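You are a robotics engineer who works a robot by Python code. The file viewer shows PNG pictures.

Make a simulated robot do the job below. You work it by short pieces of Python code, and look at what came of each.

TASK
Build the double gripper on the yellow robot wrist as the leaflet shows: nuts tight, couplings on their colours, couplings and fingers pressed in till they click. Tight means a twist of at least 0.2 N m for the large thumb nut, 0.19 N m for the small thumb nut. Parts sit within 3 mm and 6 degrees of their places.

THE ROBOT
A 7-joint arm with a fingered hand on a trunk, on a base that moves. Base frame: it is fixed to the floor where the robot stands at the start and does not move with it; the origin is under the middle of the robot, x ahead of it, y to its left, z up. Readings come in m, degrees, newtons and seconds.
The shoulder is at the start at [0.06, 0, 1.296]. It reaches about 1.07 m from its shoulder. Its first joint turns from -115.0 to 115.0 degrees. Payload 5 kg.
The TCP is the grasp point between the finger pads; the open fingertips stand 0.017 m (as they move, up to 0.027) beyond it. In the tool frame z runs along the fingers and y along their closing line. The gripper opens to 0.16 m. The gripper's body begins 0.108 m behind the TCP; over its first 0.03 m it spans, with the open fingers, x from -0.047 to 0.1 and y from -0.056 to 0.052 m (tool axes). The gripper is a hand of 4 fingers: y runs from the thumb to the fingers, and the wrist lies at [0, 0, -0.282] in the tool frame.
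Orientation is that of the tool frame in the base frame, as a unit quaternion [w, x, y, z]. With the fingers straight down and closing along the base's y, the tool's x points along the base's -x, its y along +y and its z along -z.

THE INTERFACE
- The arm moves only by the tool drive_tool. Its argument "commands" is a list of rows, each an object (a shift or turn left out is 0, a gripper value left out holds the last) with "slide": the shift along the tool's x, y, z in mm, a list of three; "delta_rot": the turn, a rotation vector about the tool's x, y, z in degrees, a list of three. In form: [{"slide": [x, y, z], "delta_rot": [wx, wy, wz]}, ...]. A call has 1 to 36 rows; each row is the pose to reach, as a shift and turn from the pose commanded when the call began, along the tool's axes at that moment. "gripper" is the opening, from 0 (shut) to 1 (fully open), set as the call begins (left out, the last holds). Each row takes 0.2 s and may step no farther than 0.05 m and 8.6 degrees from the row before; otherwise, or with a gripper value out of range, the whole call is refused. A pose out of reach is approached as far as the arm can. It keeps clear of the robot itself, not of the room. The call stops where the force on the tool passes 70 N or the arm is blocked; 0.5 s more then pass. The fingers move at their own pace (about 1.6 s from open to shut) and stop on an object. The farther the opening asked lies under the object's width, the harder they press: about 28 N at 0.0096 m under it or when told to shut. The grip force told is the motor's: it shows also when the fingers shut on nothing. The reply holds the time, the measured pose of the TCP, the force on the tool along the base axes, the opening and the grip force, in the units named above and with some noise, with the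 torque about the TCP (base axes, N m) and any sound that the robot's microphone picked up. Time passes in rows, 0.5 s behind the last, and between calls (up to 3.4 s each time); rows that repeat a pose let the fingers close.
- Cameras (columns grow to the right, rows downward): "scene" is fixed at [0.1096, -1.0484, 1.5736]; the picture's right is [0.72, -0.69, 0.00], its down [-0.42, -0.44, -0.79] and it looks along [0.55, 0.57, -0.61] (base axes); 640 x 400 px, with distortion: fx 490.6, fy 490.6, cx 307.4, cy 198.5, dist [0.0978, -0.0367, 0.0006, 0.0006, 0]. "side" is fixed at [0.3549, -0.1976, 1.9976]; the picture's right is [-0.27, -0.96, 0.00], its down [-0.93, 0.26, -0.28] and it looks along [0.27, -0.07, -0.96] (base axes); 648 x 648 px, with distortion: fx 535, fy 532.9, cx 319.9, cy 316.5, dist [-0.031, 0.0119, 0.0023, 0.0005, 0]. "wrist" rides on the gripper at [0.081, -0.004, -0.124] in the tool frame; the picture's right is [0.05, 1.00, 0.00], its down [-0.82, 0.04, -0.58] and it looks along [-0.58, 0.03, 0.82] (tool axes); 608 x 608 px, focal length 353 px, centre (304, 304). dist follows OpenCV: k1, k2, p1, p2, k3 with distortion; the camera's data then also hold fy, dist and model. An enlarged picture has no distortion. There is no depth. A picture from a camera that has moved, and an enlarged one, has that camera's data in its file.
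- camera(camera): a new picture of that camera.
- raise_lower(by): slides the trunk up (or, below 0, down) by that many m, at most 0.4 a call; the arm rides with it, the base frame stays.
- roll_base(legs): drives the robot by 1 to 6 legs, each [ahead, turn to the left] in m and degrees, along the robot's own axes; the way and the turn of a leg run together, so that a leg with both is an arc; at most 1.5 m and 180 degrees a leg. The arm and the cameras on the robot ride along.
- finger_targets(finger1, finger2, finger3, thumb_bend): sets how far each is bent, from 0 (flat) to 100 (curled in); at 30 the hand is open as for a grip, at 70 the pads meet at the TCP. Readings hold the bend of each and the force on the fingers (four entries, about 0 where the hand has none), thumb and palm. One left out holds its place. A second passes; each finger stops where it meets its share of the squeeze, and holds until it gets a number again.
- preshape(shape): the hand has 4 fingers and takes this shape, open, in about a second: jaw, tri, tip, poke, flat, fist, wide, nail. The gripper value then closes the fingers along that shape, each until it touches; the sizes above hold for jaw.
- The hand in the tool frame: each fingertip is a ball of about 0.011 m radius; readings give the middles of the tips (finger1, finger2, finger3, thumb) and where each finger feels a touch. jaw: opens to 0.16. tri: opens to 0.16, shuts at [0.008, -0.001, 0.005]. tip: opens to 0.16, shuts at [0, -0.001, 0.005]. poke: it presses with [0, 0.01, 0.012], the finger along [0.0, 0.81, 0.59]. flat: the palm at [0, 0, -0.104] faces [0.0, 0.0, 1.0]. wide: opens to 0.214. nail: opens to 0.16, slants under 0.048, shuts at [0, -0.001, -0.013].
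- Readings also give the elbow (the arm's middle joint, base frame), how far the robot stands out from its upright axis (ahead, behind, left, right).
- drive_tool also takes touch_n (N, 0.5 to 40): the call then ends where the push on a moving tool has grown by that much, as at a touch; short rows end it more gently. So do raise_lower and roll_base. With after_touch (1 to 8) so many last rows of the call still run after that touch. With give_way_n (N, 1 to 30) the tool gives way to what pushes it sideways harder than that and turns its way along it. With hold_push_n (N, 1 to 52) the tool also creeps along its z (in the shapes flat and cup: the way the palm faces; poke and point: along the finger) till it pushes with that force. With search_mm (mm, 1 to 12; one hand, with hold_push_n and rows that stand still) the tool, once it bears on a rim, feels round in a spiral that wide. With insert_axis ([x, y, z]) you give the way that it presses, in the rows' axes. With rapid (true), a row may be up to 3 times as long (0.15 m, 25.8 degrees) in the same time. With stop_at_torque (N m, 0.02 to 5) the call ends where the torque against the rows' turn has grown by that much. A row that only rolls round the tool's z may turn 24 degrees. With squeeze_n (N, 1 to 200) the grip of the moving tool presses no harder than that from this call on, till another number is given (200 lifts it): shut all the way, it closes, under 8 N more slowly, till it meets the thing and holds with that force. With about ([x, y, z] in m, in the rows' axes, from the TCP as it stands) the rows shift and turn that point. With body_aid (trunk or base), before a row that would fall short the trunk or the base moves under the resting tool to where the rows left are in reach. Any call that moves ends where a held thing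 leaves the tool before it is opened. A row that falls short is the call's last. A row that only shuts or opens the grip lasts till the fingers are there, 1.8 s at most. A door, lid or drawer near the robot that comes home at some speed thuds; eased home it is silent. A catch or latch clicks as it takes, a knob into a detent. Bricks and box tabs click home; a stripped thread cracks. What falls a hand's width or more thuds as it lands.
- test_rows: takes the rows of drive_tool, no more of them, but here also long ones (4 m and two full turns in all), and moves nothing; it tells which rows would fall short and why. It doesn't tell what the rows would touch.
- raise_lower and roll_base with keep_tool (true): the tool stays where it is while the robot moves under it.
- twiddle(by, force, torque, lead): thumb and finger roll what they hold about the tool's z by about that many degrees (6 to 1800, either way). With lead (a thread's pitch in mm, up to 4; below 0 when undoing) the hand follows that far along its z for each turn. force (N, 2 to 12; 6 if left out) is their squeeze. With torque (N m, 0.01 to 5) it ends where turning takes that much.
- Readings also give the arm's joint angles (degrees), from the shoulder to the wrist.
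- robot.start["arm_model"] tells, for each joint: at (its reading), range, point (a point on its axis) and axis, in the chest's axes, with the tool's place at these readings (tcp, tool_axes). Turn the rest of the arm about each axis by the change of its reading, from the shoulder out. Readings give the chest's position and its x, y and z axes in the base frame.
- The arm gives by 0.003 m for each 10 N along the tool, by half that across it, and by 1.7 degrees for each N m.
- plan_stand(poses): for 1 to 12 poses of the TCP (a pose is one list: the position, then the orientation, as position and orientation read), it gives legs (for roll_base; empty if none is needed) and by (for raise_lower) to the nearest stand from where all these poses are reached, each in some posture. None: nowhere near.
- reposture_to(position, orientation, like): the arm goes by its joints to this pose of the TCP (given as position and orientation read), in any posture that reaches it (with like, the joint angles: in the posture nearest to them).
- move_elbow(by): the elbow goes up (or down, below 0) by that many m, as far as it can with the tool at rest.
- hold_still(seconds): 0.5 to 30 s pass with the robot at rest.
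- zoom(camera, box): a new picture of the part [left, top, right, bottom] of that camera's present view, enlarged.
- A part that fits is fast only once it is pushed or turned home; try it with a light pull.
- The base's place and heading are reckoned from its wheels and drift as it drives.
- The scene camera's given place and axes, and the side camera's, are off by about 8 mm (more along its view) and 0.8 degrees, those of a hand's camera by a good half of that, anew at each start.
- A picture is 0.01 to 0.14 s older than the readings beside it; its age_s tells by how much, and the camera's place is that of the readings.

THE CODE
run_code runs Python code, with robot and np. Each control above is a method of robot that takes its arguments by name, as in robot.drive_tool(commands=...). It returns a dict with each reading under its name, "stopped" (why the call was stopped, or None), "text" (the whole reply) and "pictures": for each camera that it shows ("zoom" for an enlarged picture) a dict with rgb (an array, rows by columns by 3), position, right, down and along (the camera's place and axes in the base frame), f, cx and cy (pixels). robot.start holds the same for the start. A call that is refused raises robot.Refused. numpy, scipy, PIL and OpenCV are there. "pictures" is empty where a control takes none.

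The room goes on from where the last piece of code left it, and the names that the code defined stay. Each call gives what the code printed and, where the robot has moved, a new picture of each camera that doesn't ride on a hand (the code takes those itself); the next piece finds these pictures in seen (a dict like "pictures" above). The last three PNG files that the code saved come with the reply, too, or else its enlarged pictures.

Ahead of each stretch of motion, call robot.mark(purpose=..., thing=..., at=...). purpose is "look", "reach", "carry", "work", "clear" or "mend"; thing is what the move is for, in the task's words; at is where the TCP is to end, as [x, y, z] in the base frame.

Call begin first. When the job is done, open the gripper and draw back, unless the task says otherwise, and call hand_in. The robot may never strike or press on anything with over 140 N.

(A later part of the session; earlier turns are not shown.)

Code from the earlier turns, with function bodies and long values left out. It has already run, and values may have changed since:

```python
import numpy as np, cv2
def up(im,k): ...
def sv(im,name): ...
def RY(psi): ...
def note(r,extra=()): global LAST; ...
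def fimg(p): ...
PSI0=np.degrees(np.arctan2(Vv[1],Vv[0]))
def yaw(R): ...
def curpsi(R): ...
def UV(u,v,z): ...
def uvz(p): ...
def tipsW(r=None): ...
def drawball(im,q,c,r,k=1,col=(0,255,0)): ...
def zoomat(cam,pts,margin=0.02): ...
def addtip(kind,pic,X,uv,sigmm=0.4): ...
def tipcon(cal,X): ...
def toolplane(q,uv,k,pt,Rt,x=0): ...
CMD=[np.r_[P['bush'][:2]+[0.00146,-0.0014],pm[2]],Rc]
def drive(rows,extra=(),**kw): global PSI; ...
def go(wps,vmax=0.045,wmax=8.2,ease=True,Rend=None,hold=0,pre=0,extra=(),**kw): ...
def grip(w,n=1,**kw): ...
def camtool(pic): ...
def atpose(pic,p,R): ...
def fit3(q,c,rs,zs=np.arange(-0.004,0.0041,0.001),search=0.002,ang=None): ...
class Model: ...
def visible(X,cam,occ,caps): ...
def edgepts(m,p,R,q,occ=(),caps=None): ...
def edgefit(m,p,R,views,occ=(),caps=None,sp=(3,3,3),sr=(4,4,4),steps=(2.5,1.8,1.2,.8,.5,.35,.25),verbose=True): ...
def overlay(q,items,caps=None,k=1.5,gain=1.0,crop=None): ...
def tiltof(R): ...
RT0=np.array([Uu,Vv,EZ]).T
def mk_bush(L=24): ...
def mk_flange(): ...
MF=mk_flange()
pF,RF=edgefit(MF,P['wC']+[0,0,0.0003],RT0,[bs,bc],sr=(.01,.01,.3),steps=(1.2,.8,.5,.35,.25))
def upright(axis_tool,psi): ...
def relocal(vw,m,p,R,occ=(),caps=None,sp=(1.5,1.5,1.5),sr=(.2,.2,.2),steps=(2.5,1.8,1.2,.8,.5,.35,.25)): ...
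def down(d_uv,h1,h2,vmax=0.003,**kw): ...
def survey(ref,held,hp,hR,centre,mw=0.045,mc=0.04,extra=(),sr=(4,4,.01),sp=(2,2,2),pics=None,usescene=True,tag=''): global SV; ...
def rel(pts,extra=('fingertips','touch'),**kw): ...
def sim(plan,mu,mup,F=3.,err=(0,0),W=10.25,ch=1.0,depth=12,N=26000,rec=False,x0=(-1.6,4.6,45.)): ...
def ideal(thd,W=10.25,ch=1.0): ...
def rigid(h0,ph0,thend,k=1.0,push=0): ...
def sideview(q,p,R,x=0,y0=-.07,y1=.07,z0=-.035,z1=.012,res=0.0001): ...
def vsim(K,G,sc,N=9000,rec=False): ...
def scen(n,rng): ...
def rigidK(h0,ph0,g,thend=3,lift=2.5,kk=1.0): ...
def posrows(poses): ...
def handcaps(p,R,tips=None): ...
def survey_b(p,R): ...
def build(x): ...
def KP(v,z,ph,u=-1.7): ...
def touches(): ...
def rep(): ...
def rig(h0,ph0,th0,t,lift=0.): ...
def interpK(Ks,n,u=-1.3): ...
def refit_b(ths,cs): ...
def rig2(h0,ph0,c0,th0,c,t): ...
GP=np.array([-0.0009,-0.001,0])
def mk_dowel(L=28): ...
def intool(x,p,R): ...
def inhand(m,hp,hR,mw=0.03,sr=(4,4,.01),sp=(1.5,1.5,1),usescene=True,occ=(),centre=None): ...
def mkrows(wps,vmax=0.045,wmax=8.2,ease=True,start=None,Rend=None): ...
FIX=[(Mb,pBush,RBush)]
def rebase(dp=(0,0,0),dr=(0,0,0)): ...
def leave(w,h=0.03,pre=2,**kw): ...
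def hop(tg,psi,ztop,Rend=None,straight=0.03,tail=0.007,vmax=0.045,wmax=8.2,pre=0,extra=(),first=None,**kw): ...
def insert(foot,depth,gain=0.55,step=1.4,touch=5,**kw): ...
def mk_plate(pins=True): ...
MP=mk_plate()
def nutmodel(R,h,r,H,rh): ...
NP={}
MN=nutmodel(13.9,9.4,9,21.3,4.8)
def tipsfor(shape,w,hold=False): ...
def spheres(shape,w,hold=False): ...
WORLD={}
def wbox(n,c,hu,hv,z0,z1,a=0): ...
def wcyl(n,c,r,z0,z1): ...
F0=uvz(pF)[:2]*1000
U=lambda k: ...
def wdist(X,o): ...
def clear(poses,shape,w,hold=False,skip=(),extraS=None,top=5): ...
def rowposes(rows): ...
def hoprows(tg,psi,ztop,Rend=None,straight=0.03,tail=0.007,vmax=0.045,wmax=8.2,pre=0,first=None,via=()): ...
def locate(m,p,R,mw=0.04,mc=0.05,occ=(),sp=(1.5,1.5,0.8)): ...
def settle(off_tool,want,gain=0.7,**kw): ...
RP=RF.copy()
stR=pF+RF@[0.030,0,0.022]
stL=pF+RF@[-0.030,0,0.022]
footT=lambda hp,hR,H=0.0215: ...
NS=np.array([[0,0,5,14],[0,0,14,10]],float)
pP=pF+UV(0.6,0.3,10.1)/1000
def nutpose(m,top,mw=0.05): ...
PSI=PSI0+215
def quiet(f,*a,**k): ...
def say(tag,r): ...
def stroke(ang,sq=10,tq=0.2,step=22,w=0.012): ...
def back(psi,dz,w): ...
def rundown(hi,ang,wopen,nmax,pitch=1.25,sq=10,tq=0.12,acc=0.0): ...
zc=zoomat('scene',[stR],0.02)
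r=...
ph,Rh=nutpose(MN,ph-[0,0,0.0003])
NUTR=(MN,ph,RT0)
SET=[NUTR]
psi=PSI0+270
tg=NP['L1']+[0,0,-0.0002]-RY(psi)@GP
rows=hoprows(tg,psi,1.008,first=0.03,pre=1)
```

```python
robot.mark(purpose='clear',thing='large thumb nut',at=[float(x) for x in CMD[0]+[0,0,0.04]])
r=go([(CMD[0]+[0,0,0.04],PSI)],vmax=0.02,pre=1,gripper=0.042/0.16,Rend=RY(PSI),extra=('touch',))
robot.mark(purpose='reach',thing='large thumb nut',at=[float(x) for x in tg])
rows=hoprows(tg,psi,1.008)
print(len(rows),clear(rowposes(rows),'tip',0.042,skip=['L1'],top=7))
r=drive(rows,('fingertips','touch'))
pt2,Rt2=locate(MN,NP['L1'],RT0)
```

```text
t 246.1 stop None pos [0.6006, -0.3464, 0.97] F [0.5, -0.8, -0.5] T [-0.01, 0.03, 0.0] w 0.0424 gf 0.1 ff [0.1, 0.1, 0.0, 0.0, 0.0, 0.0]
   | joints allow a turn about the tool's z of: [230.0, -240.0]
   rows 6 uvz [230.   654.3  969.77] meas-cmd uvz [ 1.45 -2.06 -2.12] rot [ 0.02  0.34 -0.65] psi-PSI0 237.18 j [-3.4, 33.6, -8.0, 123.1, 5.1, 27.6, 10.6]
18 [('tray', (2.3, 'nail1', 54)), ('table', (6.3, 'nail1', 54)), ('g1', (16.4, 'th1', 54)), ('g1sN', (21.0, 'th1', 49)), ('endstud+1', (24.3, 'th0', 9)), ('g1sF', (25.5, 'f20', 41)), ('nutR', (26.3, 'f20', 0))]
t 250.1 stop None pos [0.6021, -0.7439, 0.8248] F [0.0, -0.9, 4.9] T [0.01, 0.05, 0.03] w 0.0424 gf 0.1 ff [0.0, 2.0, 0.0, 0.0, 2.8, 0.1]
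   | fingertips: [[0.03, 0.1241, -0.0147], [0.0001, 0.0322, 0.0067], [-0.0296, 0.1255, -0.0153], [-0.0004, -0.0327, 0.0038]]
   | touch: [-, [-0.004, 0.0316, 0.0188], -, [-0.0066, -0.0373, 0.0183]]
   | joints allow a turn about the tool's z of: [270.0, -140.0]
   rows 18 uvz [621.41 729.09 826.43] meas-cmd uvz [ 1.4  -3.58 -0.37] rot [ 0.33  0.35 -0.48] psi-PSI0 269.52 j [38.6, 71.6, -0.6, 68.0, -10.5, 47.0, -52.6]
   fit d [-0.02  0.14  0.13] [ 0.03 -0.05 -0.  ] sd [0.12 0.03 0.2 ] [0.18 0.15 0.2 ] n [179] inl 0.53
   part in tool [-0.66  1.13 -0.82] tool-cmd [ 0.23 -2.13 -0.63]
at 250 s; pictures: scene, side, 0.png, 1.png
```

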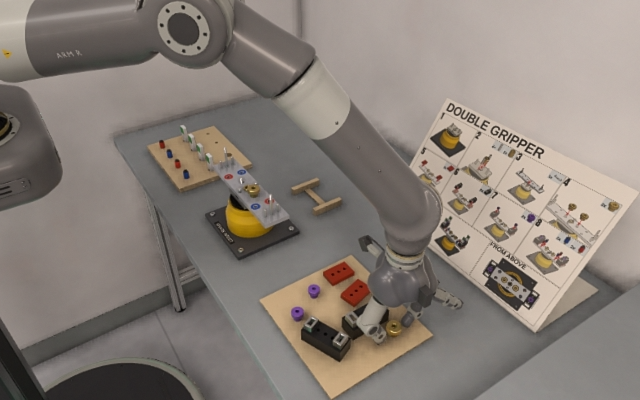

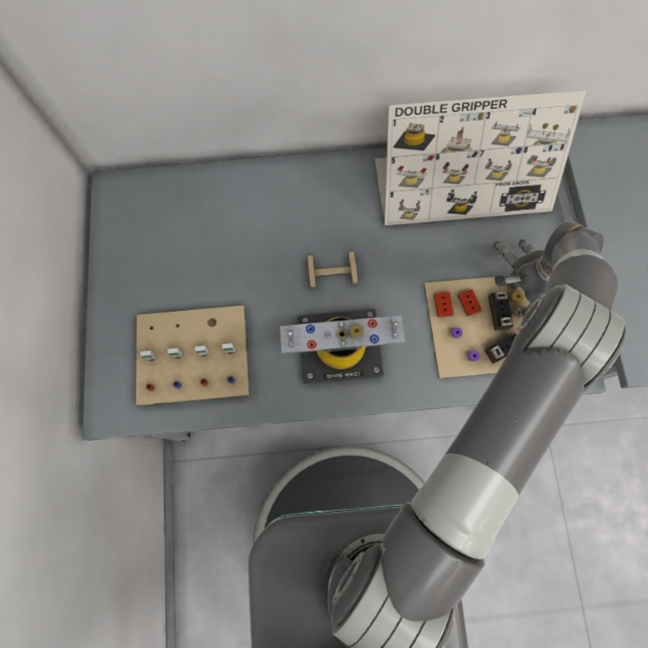

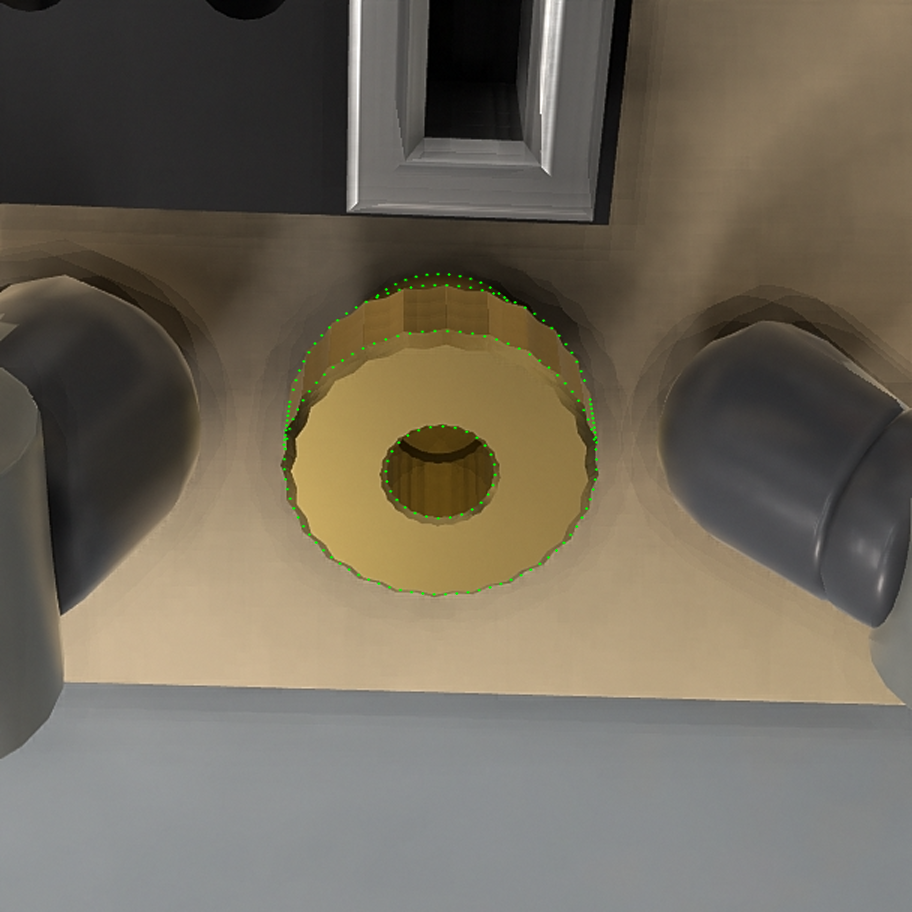

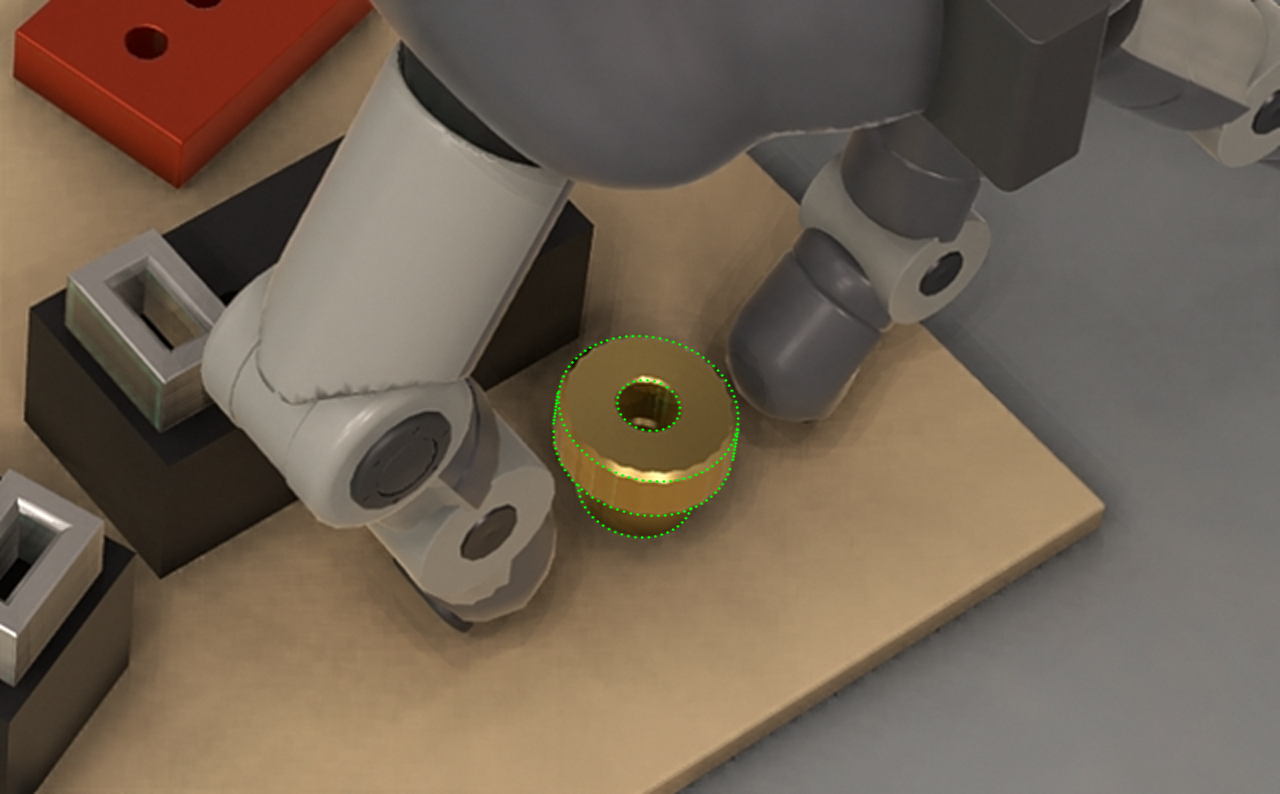

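```python
rebase((0.3,-1.7,-1.6),(0.2,0.1,-0.45))
r=drive([dict(slide=[0.1,0.5,-1.6]),dict(slide=[0.15,1.3,-2.1])],('touch',))
r=grip(0.015,squeeze_n=12)
MN=nutmodel(13.9,9.4,9,20.3,4.8);Mn=nutmodel(11.9,9.4,8,20.3,3.8)
hp=np.array([-0.9,-0.3,0])/1000;hR=CMD[1].T@RT0
hp,hR=inhand(MN,hp,hR,mw=0.035,centre=hp+[0,0,0.008])
```

```text
t 251.0 stop None pos [0.6032, -0.7446, 0.8248] F [0.6, -0.5, 2.3] T [-0.01, 0.07, -0.01] w 0.0408 gf 0.1 ff [0.0, 0.0, 0.0, 0.0, 1.4, 0.0]
   | touch: [-, -, -, [-0.0083, -0.0378, 0.0186]]
   | joints allow a turn about the tool's z of: [270.0, -140.0]
   rows 2 uvz [621.32 729.37 825.72] meas-cmd uvz [ 1.15 -2.89 -1.59] rot [-0.09  0.32 -0.  ] psi-PSI0 269.55 j [38.5, 71.6, -0.7, 67.7, -10.6, 47.6, -52.7]
t 252.1 stop None pos [0.6028, -0.7447, 0.8246] F [0.1, 0.0, 0.5] T [0.01, 0.01, -0.03] w 0.0228 gf 12.0 ff [0.0, 10.4, 0.0, 0.1, 11.8, 0.0]
   | mean force: [-0.78, 0.04, 1.3]
   | fingertips: [[0.0304, 0.1129, -0.005], [0.0001, 0.0204, 0.0055], [-0.0304, 0.113, -0.0039], [-0.0002, -0.0243, 0.0046]]
   | touch: [-, [0.0017, 0.0123, 0.0057], -, [-0.0016, -0.0161, 0.0049]]
   | joints allow a turn about the tool's z of: [270.0, -140.0]
   rows 1 uvz [620.75 730.09 826.13] meas-cmd uvz [ 0.58 -2.17 -1.17] rot [-0.07  0.38 -0.04] psi-PSI0 269.51 j [38.5, 71.8, -0.7, 67.5, -10.6, 47.7, -52.7]
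   fit d [ 0.17 -0.37 -0.02] [-0.75 -2.25  0.  ] sd [0.15 0.05 0.26] [0.53 0.29 0.01] n [124] inl 0.55
   fit d [-0.85  0.1   0.64] [-0.  0.  0.] sd [0.51 0.55 0.89] [0.01 0.01 0.01] n [126] inl 0.66
   fit d [ 0.17 -0.36 -0.02] [-0.12  0.05 -0.  ] sd [0.04 0.04 0.06] [0.44 0.24 0.01] n [124, 127] inl 0.6
   fit d [ 0.03 -0.03  0.05] [-0.  0.  0.] sd [0.51 0.55 0.89] [0.01 0.01 0.01] n [127] inl 0.65
   fit d [ 0.17 -0.36 -0.02] [-0.  0. -0.] sd [0.04 0.04 0.06] [0.44 0.24 0.01] n [124, 127] inl 0.61
   in tool [-1.07 -0.66  0.01] axis in tool deg [2.31 1.06] tilt uv [-1.82  0.95]
at 252 s; pictures: scene, side, 0.png, 1.png
```

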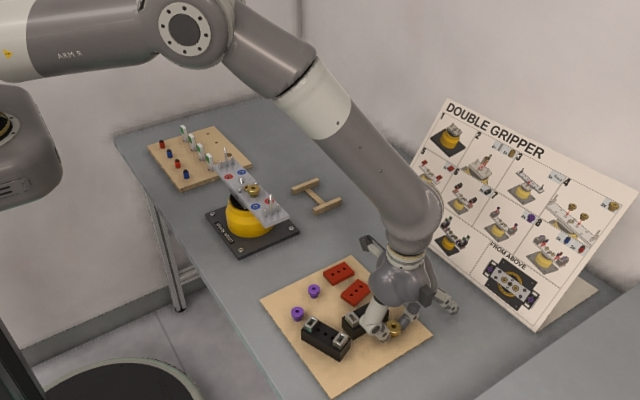

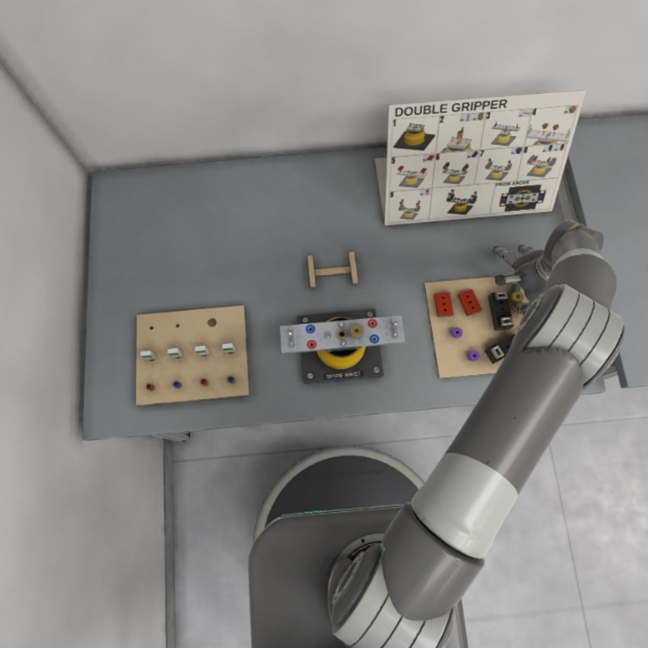

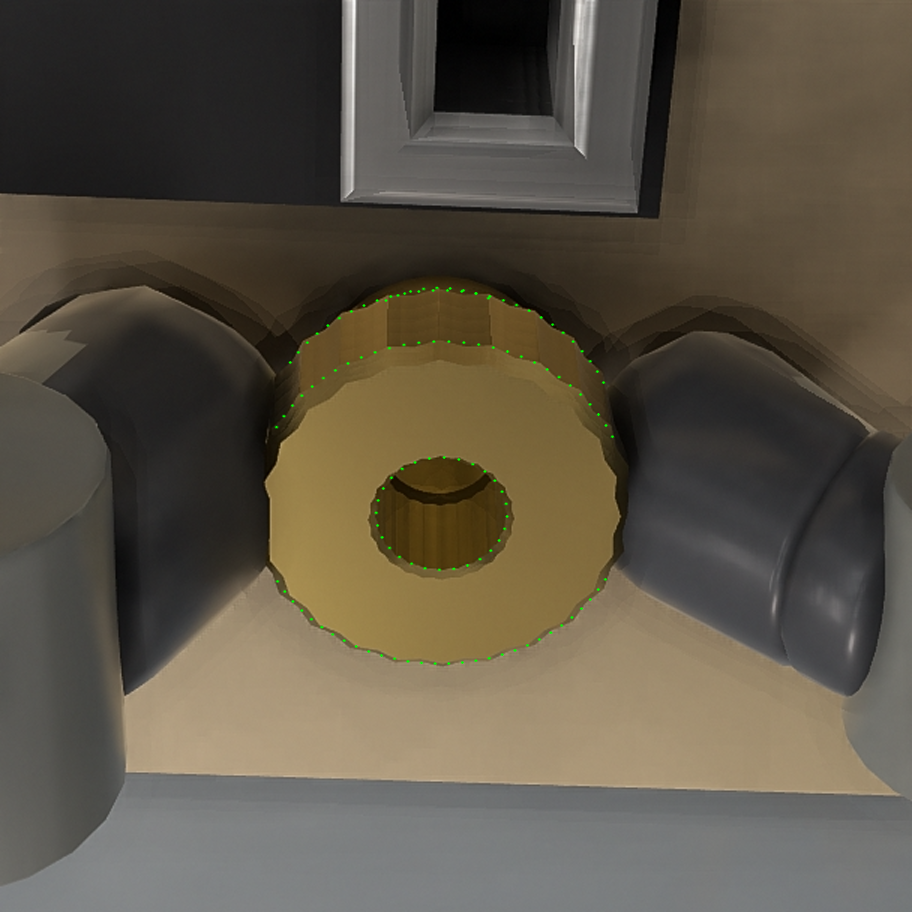

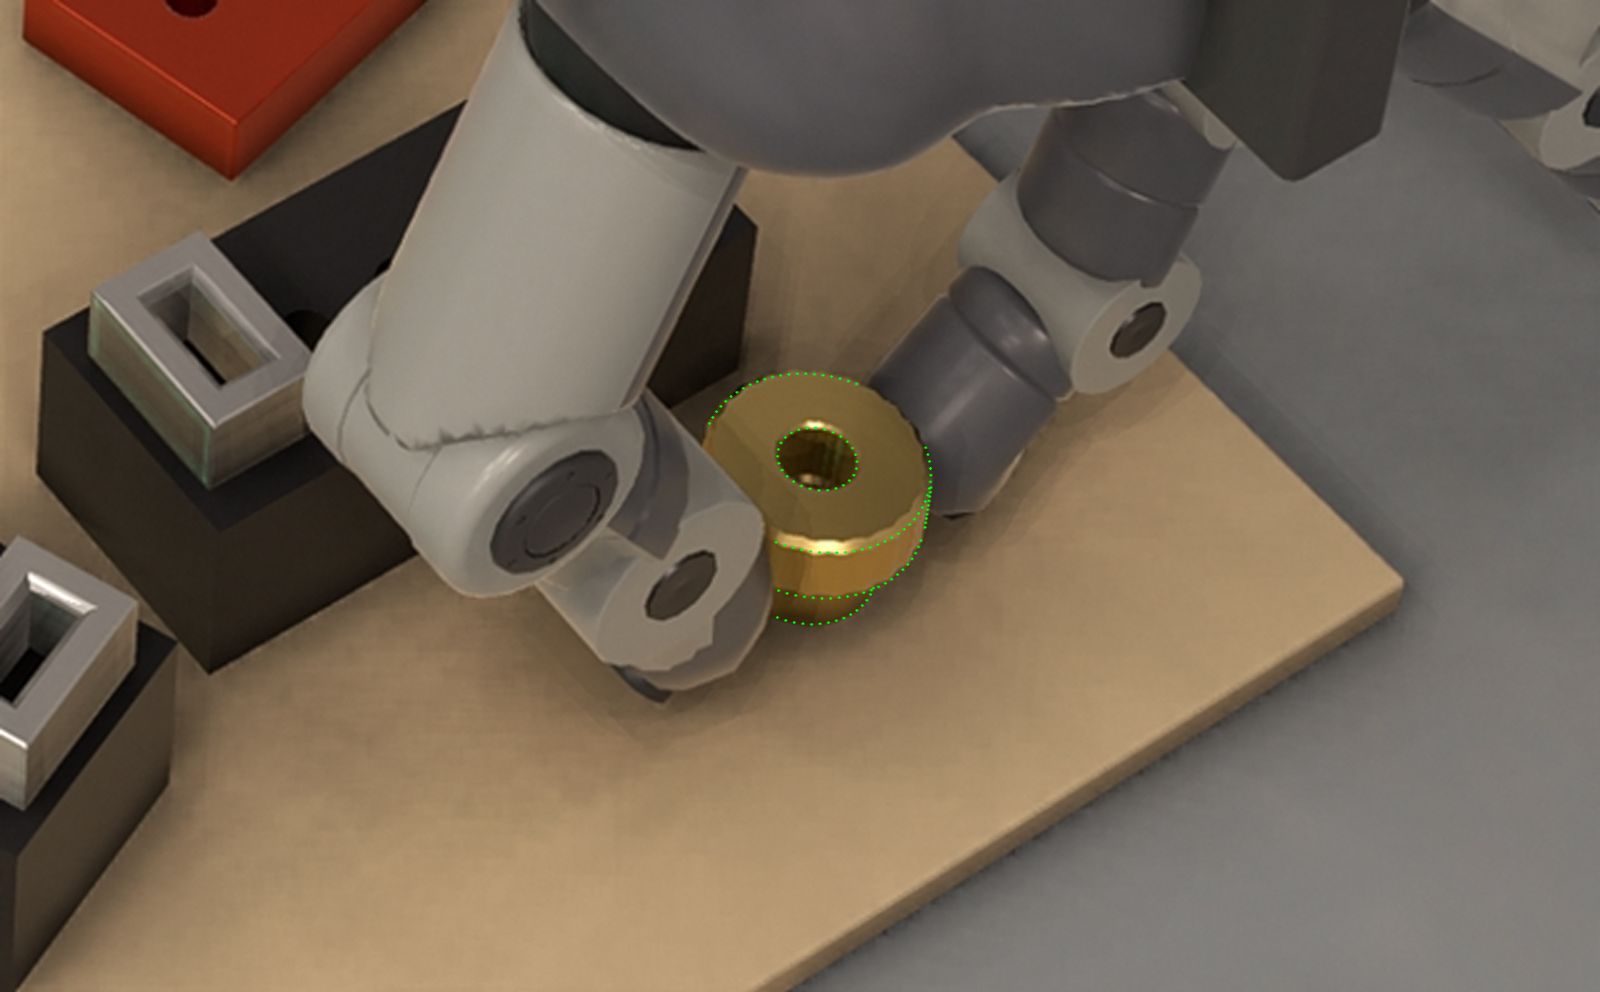

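```python
MN=nutmodel(13.9,9.4,9,21.3,4.8);Mn=nutmodel(11.9,9.4,8,21.3,3.8)
hR=CMD[1].T@RT0
psi=PSI0+303
tg=stL+[0,0,0.0035]-RY(psi)@footT(hp,hR,0.0203)
robot.mark(purpose='carry',thing='large thumb nut',at=[float(x) for x in tg-[0,0,0.011]])
del WORLD['L1']
rows=hoprows(tg,psi,1.01,first=0.03)
print(len(rows),clear(rowposes(rows)[6:],'tip',0.028,True,extraS=NS,skip=['stud-1']))
r=drive(rows,('fingertips','touch'))
pt,Rt2,ph,Rh=survey((MP,pP,RP),MN,hp,hR,stL+[0,0,0.005],mw=0.05,mc=0.05,extra=[(MF,pF,RF)]+FIX+SET)
print('foot rel stud top',uvz(ph-Rh[:,2]*0.0203-stL)*1000)
```

```text
21 [('dowel-1', (11.5, 'th0', 57)), ('plate', (11.8, 'held', 57)), ('bush', (17.7, 'th0', 57)), ('flange', (21.9, 'held', 57)), ('nutR', (24.3, 'th0', 57))]
t 256.6 stop None pos [0.6121, -0.2872, 0.945] F [0.7, -0.5, -1.1] T [0.03, 0.01, -0.01] w 0.0228 gf 12.1 ff [0.1, 10.4, 0.0, 0.0, 10.4, 0.0]
   | fingertips: [[0.0302, 0.0945, 0.0047], [0.0001, 0.0204, 0.0055], [-0.0304, 0.0988, 0.0032], [-0.0002, -0.0243, 0.0046]]
   | touch: [-, [0.0011, 0.0113, 0.0062], -, [-0.0014, -0.0136, 0.0038]]
   | joints allow a turn about the tool's z of: [280.0, -180.0]
   rows 21 uvz [169.39 654.83 945.24] meas-cmd uvz [ 1.59 -1.25 -0.68] rot [-0.17  0.45  0.24] psi-PSI0 303.24 j [1.0, 37.1, 5.9, 122.3, -14.5, 24.3, -28.6]
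   fit d [-0.44  0.76  0.24] [-0.07  0.1   0.06] sd [0.05 0.05 0.14] [0.16 0.08 0.04] n [254] inl 0.76
   tool - cmd [ 1.32 -1.57 -0.35] - reading [-0.55  0.02  0.57] rot [-0.1   0.36  0.18]
   fit d [-0.9   0.45  1.58] [ 0.   -1.07  0.  ] sd [0.05 0.05 0.07] [0.45 0.25 0.01] n [133, 118] inl 0.53
   in tool [-0.17 -0.21 -1.56] tilt uv [-0.73 -0.38] yaw 33.64
foot rel stud top [ 0.5139 -1.5089  4.7182]
at 257 s; pictures: scene, side, 0.png, 1.png
```

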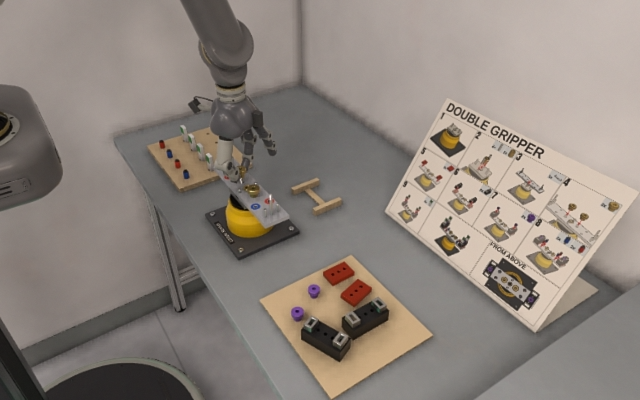

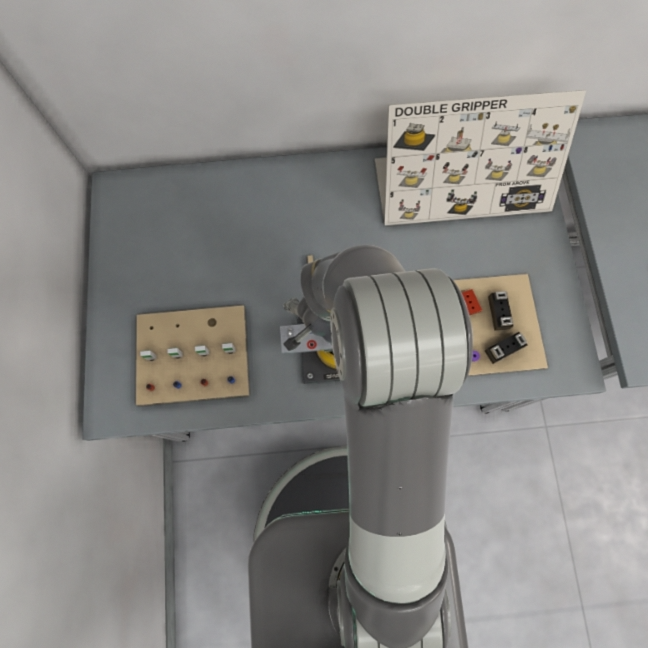

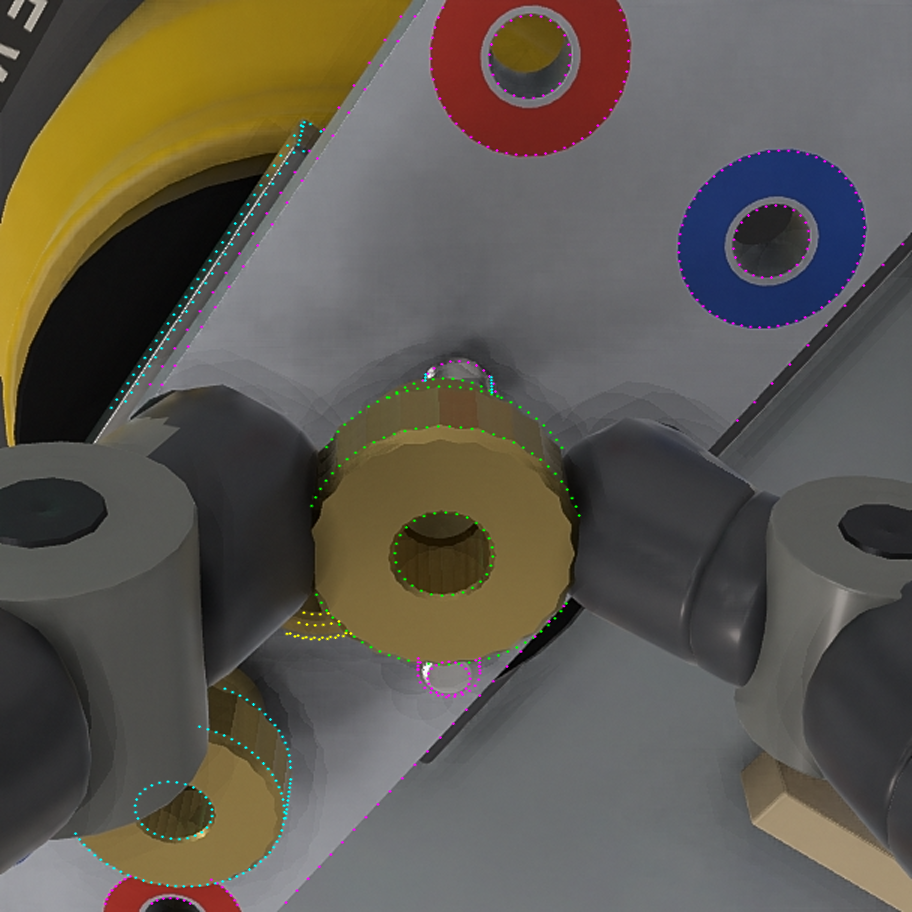

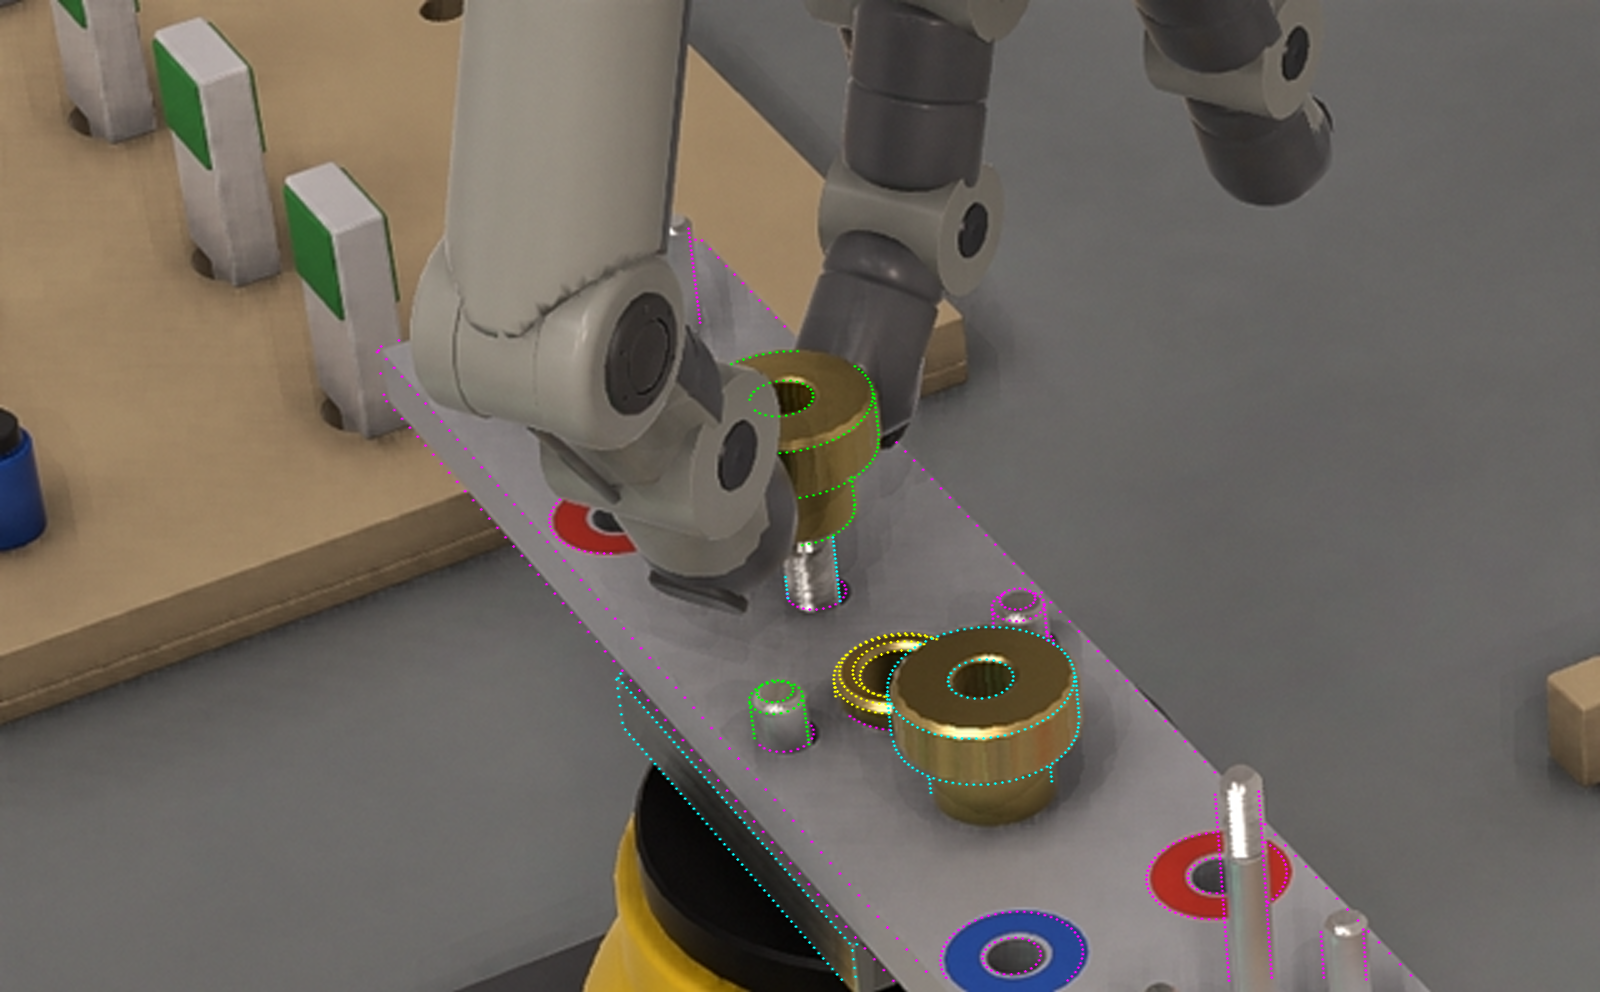

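```python
r=insert((0.7,-1.1,4.7),9,gain=0.7,step=1.4,touch=3)
ph,Rh=nutpose(MN,stL+[0,0,0.0132])
```

```text
t 258.6 stop stopped in row 8: the force on the tool changed by as much as was asked; the commanded pose now lies on the row's line, as far along as the tool got pos [0.6145, -0.2861, 0.9387] F [0.1, 0.7, -1.1] T [-0.01, -0.02, 0.02] w 0.0228 gf 12.1 ff [0.0, 11.1, 0.0, 0.1, 10.3, 0.0]
   | fingertips: [[0.0302, 0.0945, 0.0047], [0.0001, 0.0204, 0.0055], [-0.0304, 0.0988, 0.0032], [-0.0002, -0.0226, 0.0027]]
   | touch: [-, [0.001, 0.0129, 0.0055], -, [-0.0008, -0.013, 0.0039]]
   | joints allow a turn about the tool's z of: [280.0, -180.0]
   | stopped in row 8: the force on the tool changed by as much as was asked; the commanded pose now lies on the row's line, as far along as the tool got
   rows 10 uvz [168.48 655.74 939.52] meas-cmd uvz [ 1.16 -1.11 -0.01] rot [-0.04  0.48  0.3 ] psi-PSI0 303.29 j [0.8, 38.0, 5.7, 122.1, -14.4, 23.4, -28.2]
   cmd moved [-0.49  0.77 -6.38] reading uvz [168.2 656.6 938.7]
   fit d [-0.1   1.72  0.31] [-0.08  0.05  0.09] sd [0.06 0.05 0.14] [0.16 0.07 0.03] n [313] inl 0.77
   fit d [1.32 0.42 0.58] [ 0.07 -1.04 -0.  ] sd [0.07 0.07 0.11] [0.45 0.36 0.01] n [122, 105] inl 0.46
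   nut top rel flange [-28.68   0.43  35.78] tilt [-1.04 -0.07] in tool [-2.73  0.07  3.44] tool rot [0.04 0.43 0.2 ]
at 259 s; pictures: scene, side, 0.png, 1.png
```

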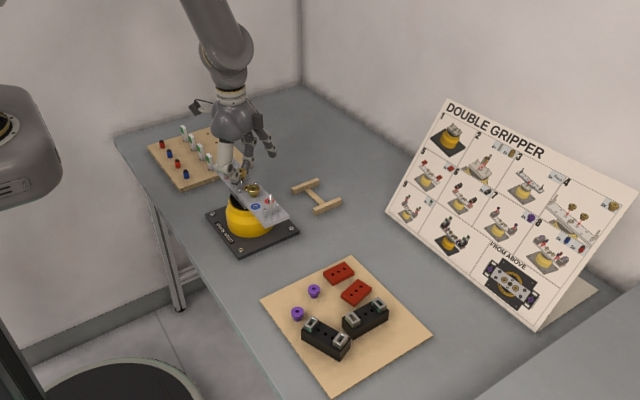

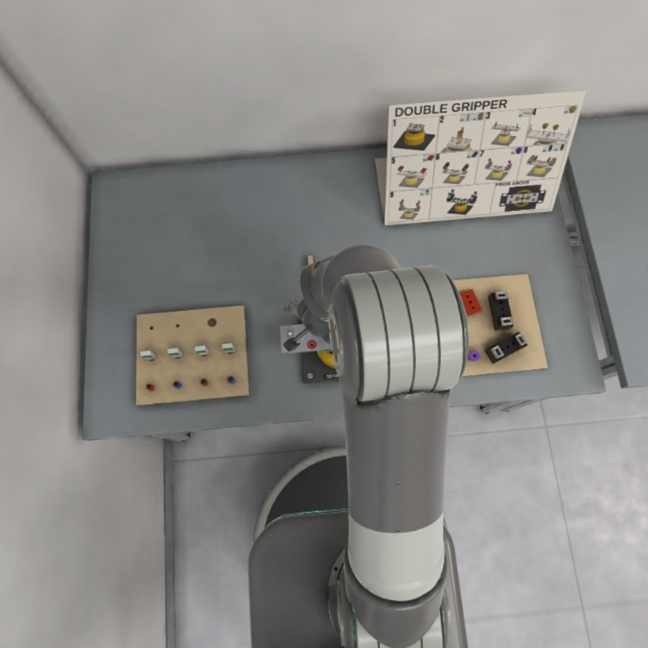

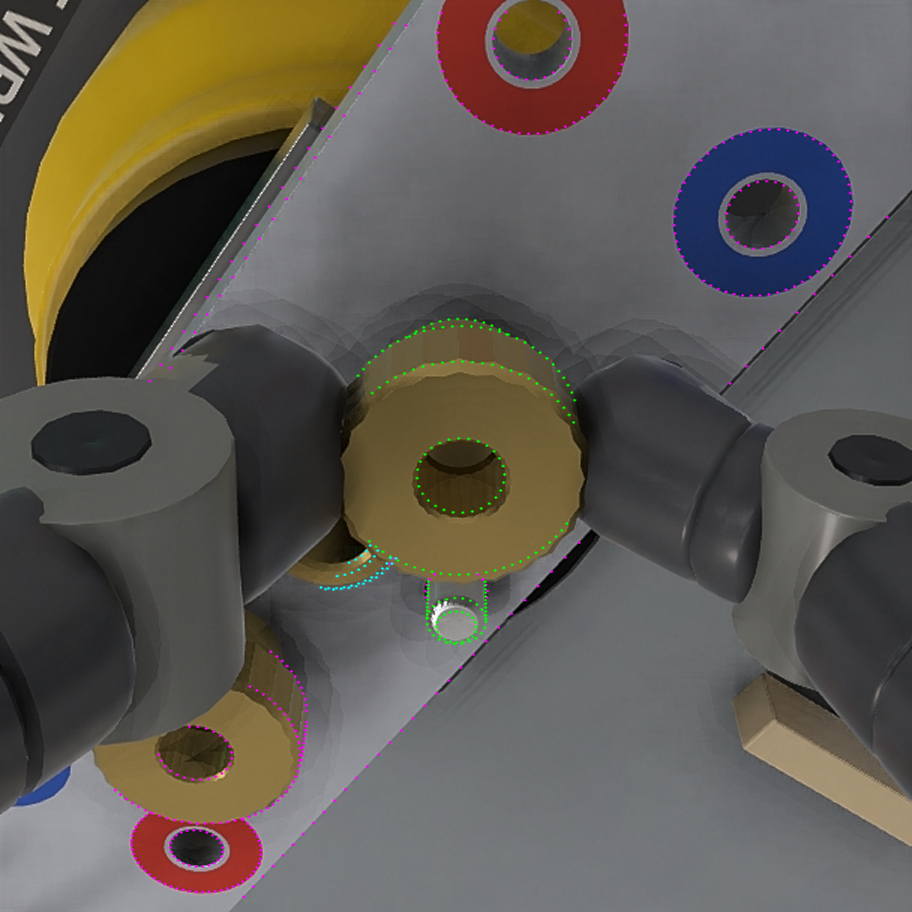

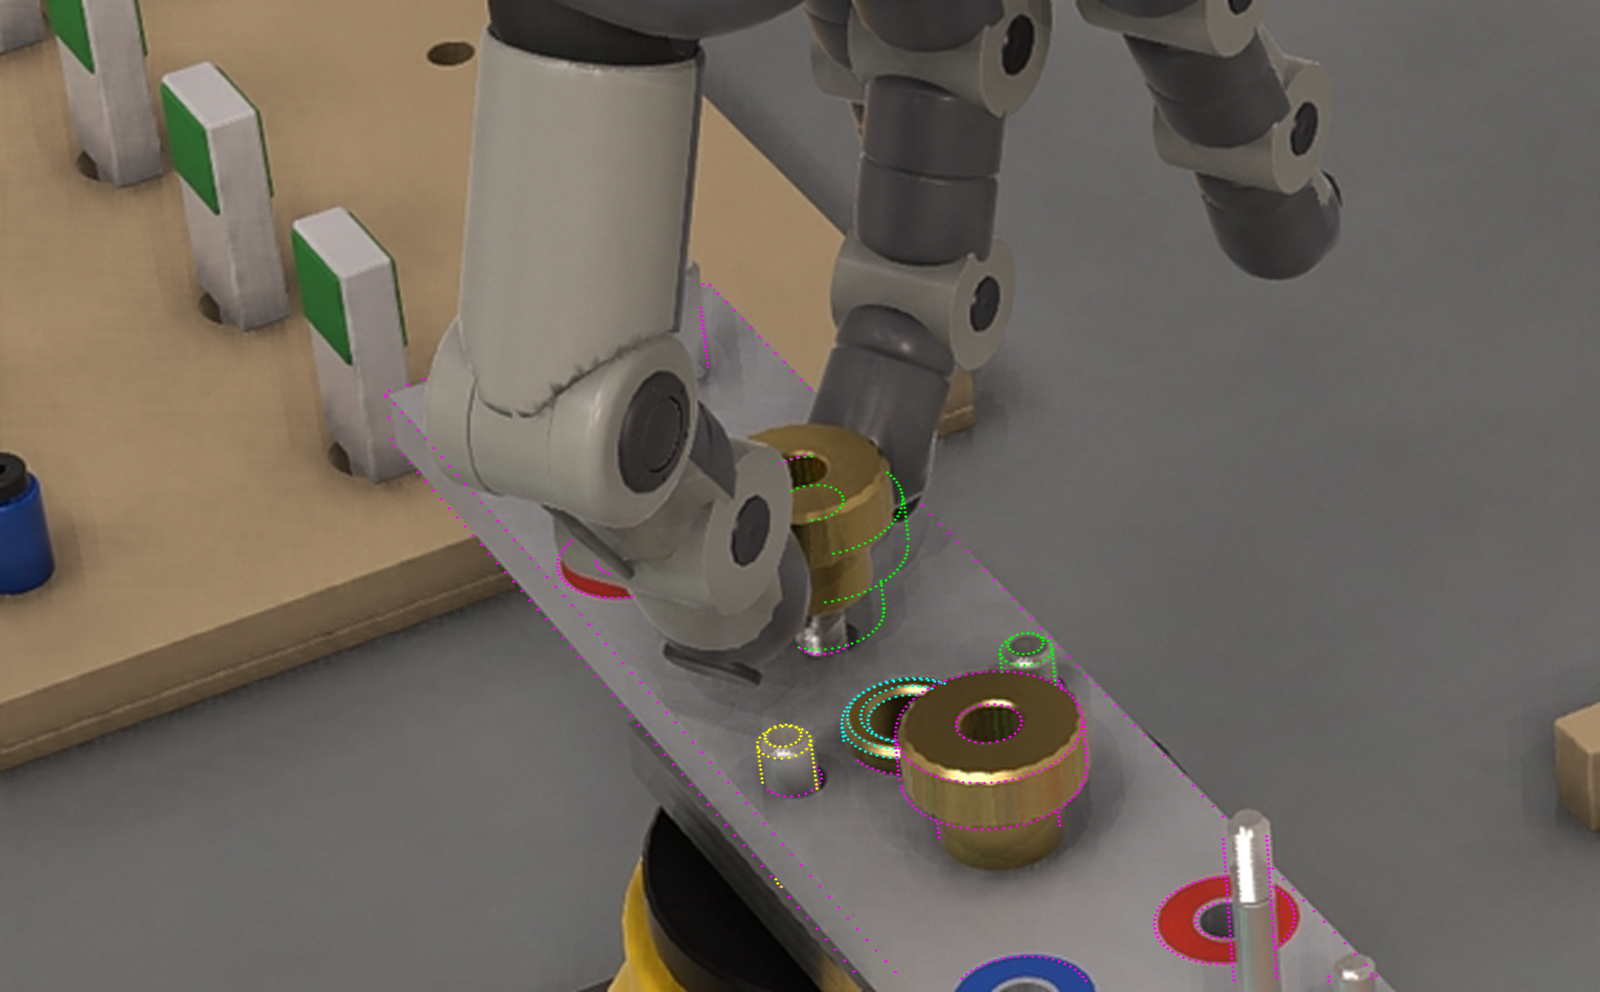

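```python
r=rel([(0,0,-z) for z in(1.2,2.4,3.6,4.6,5.4,6.2,7)],touch_n=4)
ph,Rh=nutpose(MN,np.r_[stL[:2],LAST['position'][2]+0.0016])
```

```text
t 260.5 stop stopped in row 7: the force on the tool changed by as much as was asked; the commanded pose now lies on the row's line, as far along as the tool got pos [0.6143, -0.2864, 0.9346] F [3.4, -1.8, -2.4] T [0.03, -0.03, 0.0] w 0.0223 gf 11.8 ff [0.0, 11.0, 0.0, 0.0, 9.7, 0.0]
   | fingertips: [[0.0302, 0.0945, 0.0047], [0.0001, 0.0204, 0.0055], [-0.0304, 0.0988, 0.0032], [0.0002, -0.0224, 0.0037]]
   | touch: [-, [0.0005, 0.0132, 0.0059], -, [-0.0011, -0.0131, 0.0035]]
   | joints allow a turn about the tool's z of: [280.0, -180.0]
   | stopped in row 7: the force on the tool changed by as much as was asked; the commanded pose now lies on the row's line, as far along as the tool got
   rows 7 uvz [167.28 656.28 934.15] meas-cmd uvz [-0.03 -0.57 -0.  ] rot [0.01 0.49 0.26] psi-PSI0 303.26 j [0.6, 38.7, 5.5, 122.0, -14.4, 22.7, -27.8]
   cmd moved [ 0.    0.   -5.38] reading uvz [168.5 656.5 934.6]
   fit d [0.3  1.14 1.3 ] [-0.15  0.02  0.08] sd [0.06 0.05 0.14] [0.15 0.07 0.03] n [324] inl 0.78
   fit d [-0.32 -0.45 -0.93] [0.2  0.16 0.  ] sd [0.05 0.06 0.08] [0.39 0.28 0.01] n [125, 101] inl 0.58
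   nut top rel flange [-30.32  -0.44  35.15] tilt [ 0.16 -0.2 ] in tool [-0.68 -0.11 -0.99] tool rot [0.16 0.47 0.18]
at 260 s; pictures: scene, side, 0.png, 1.png
```

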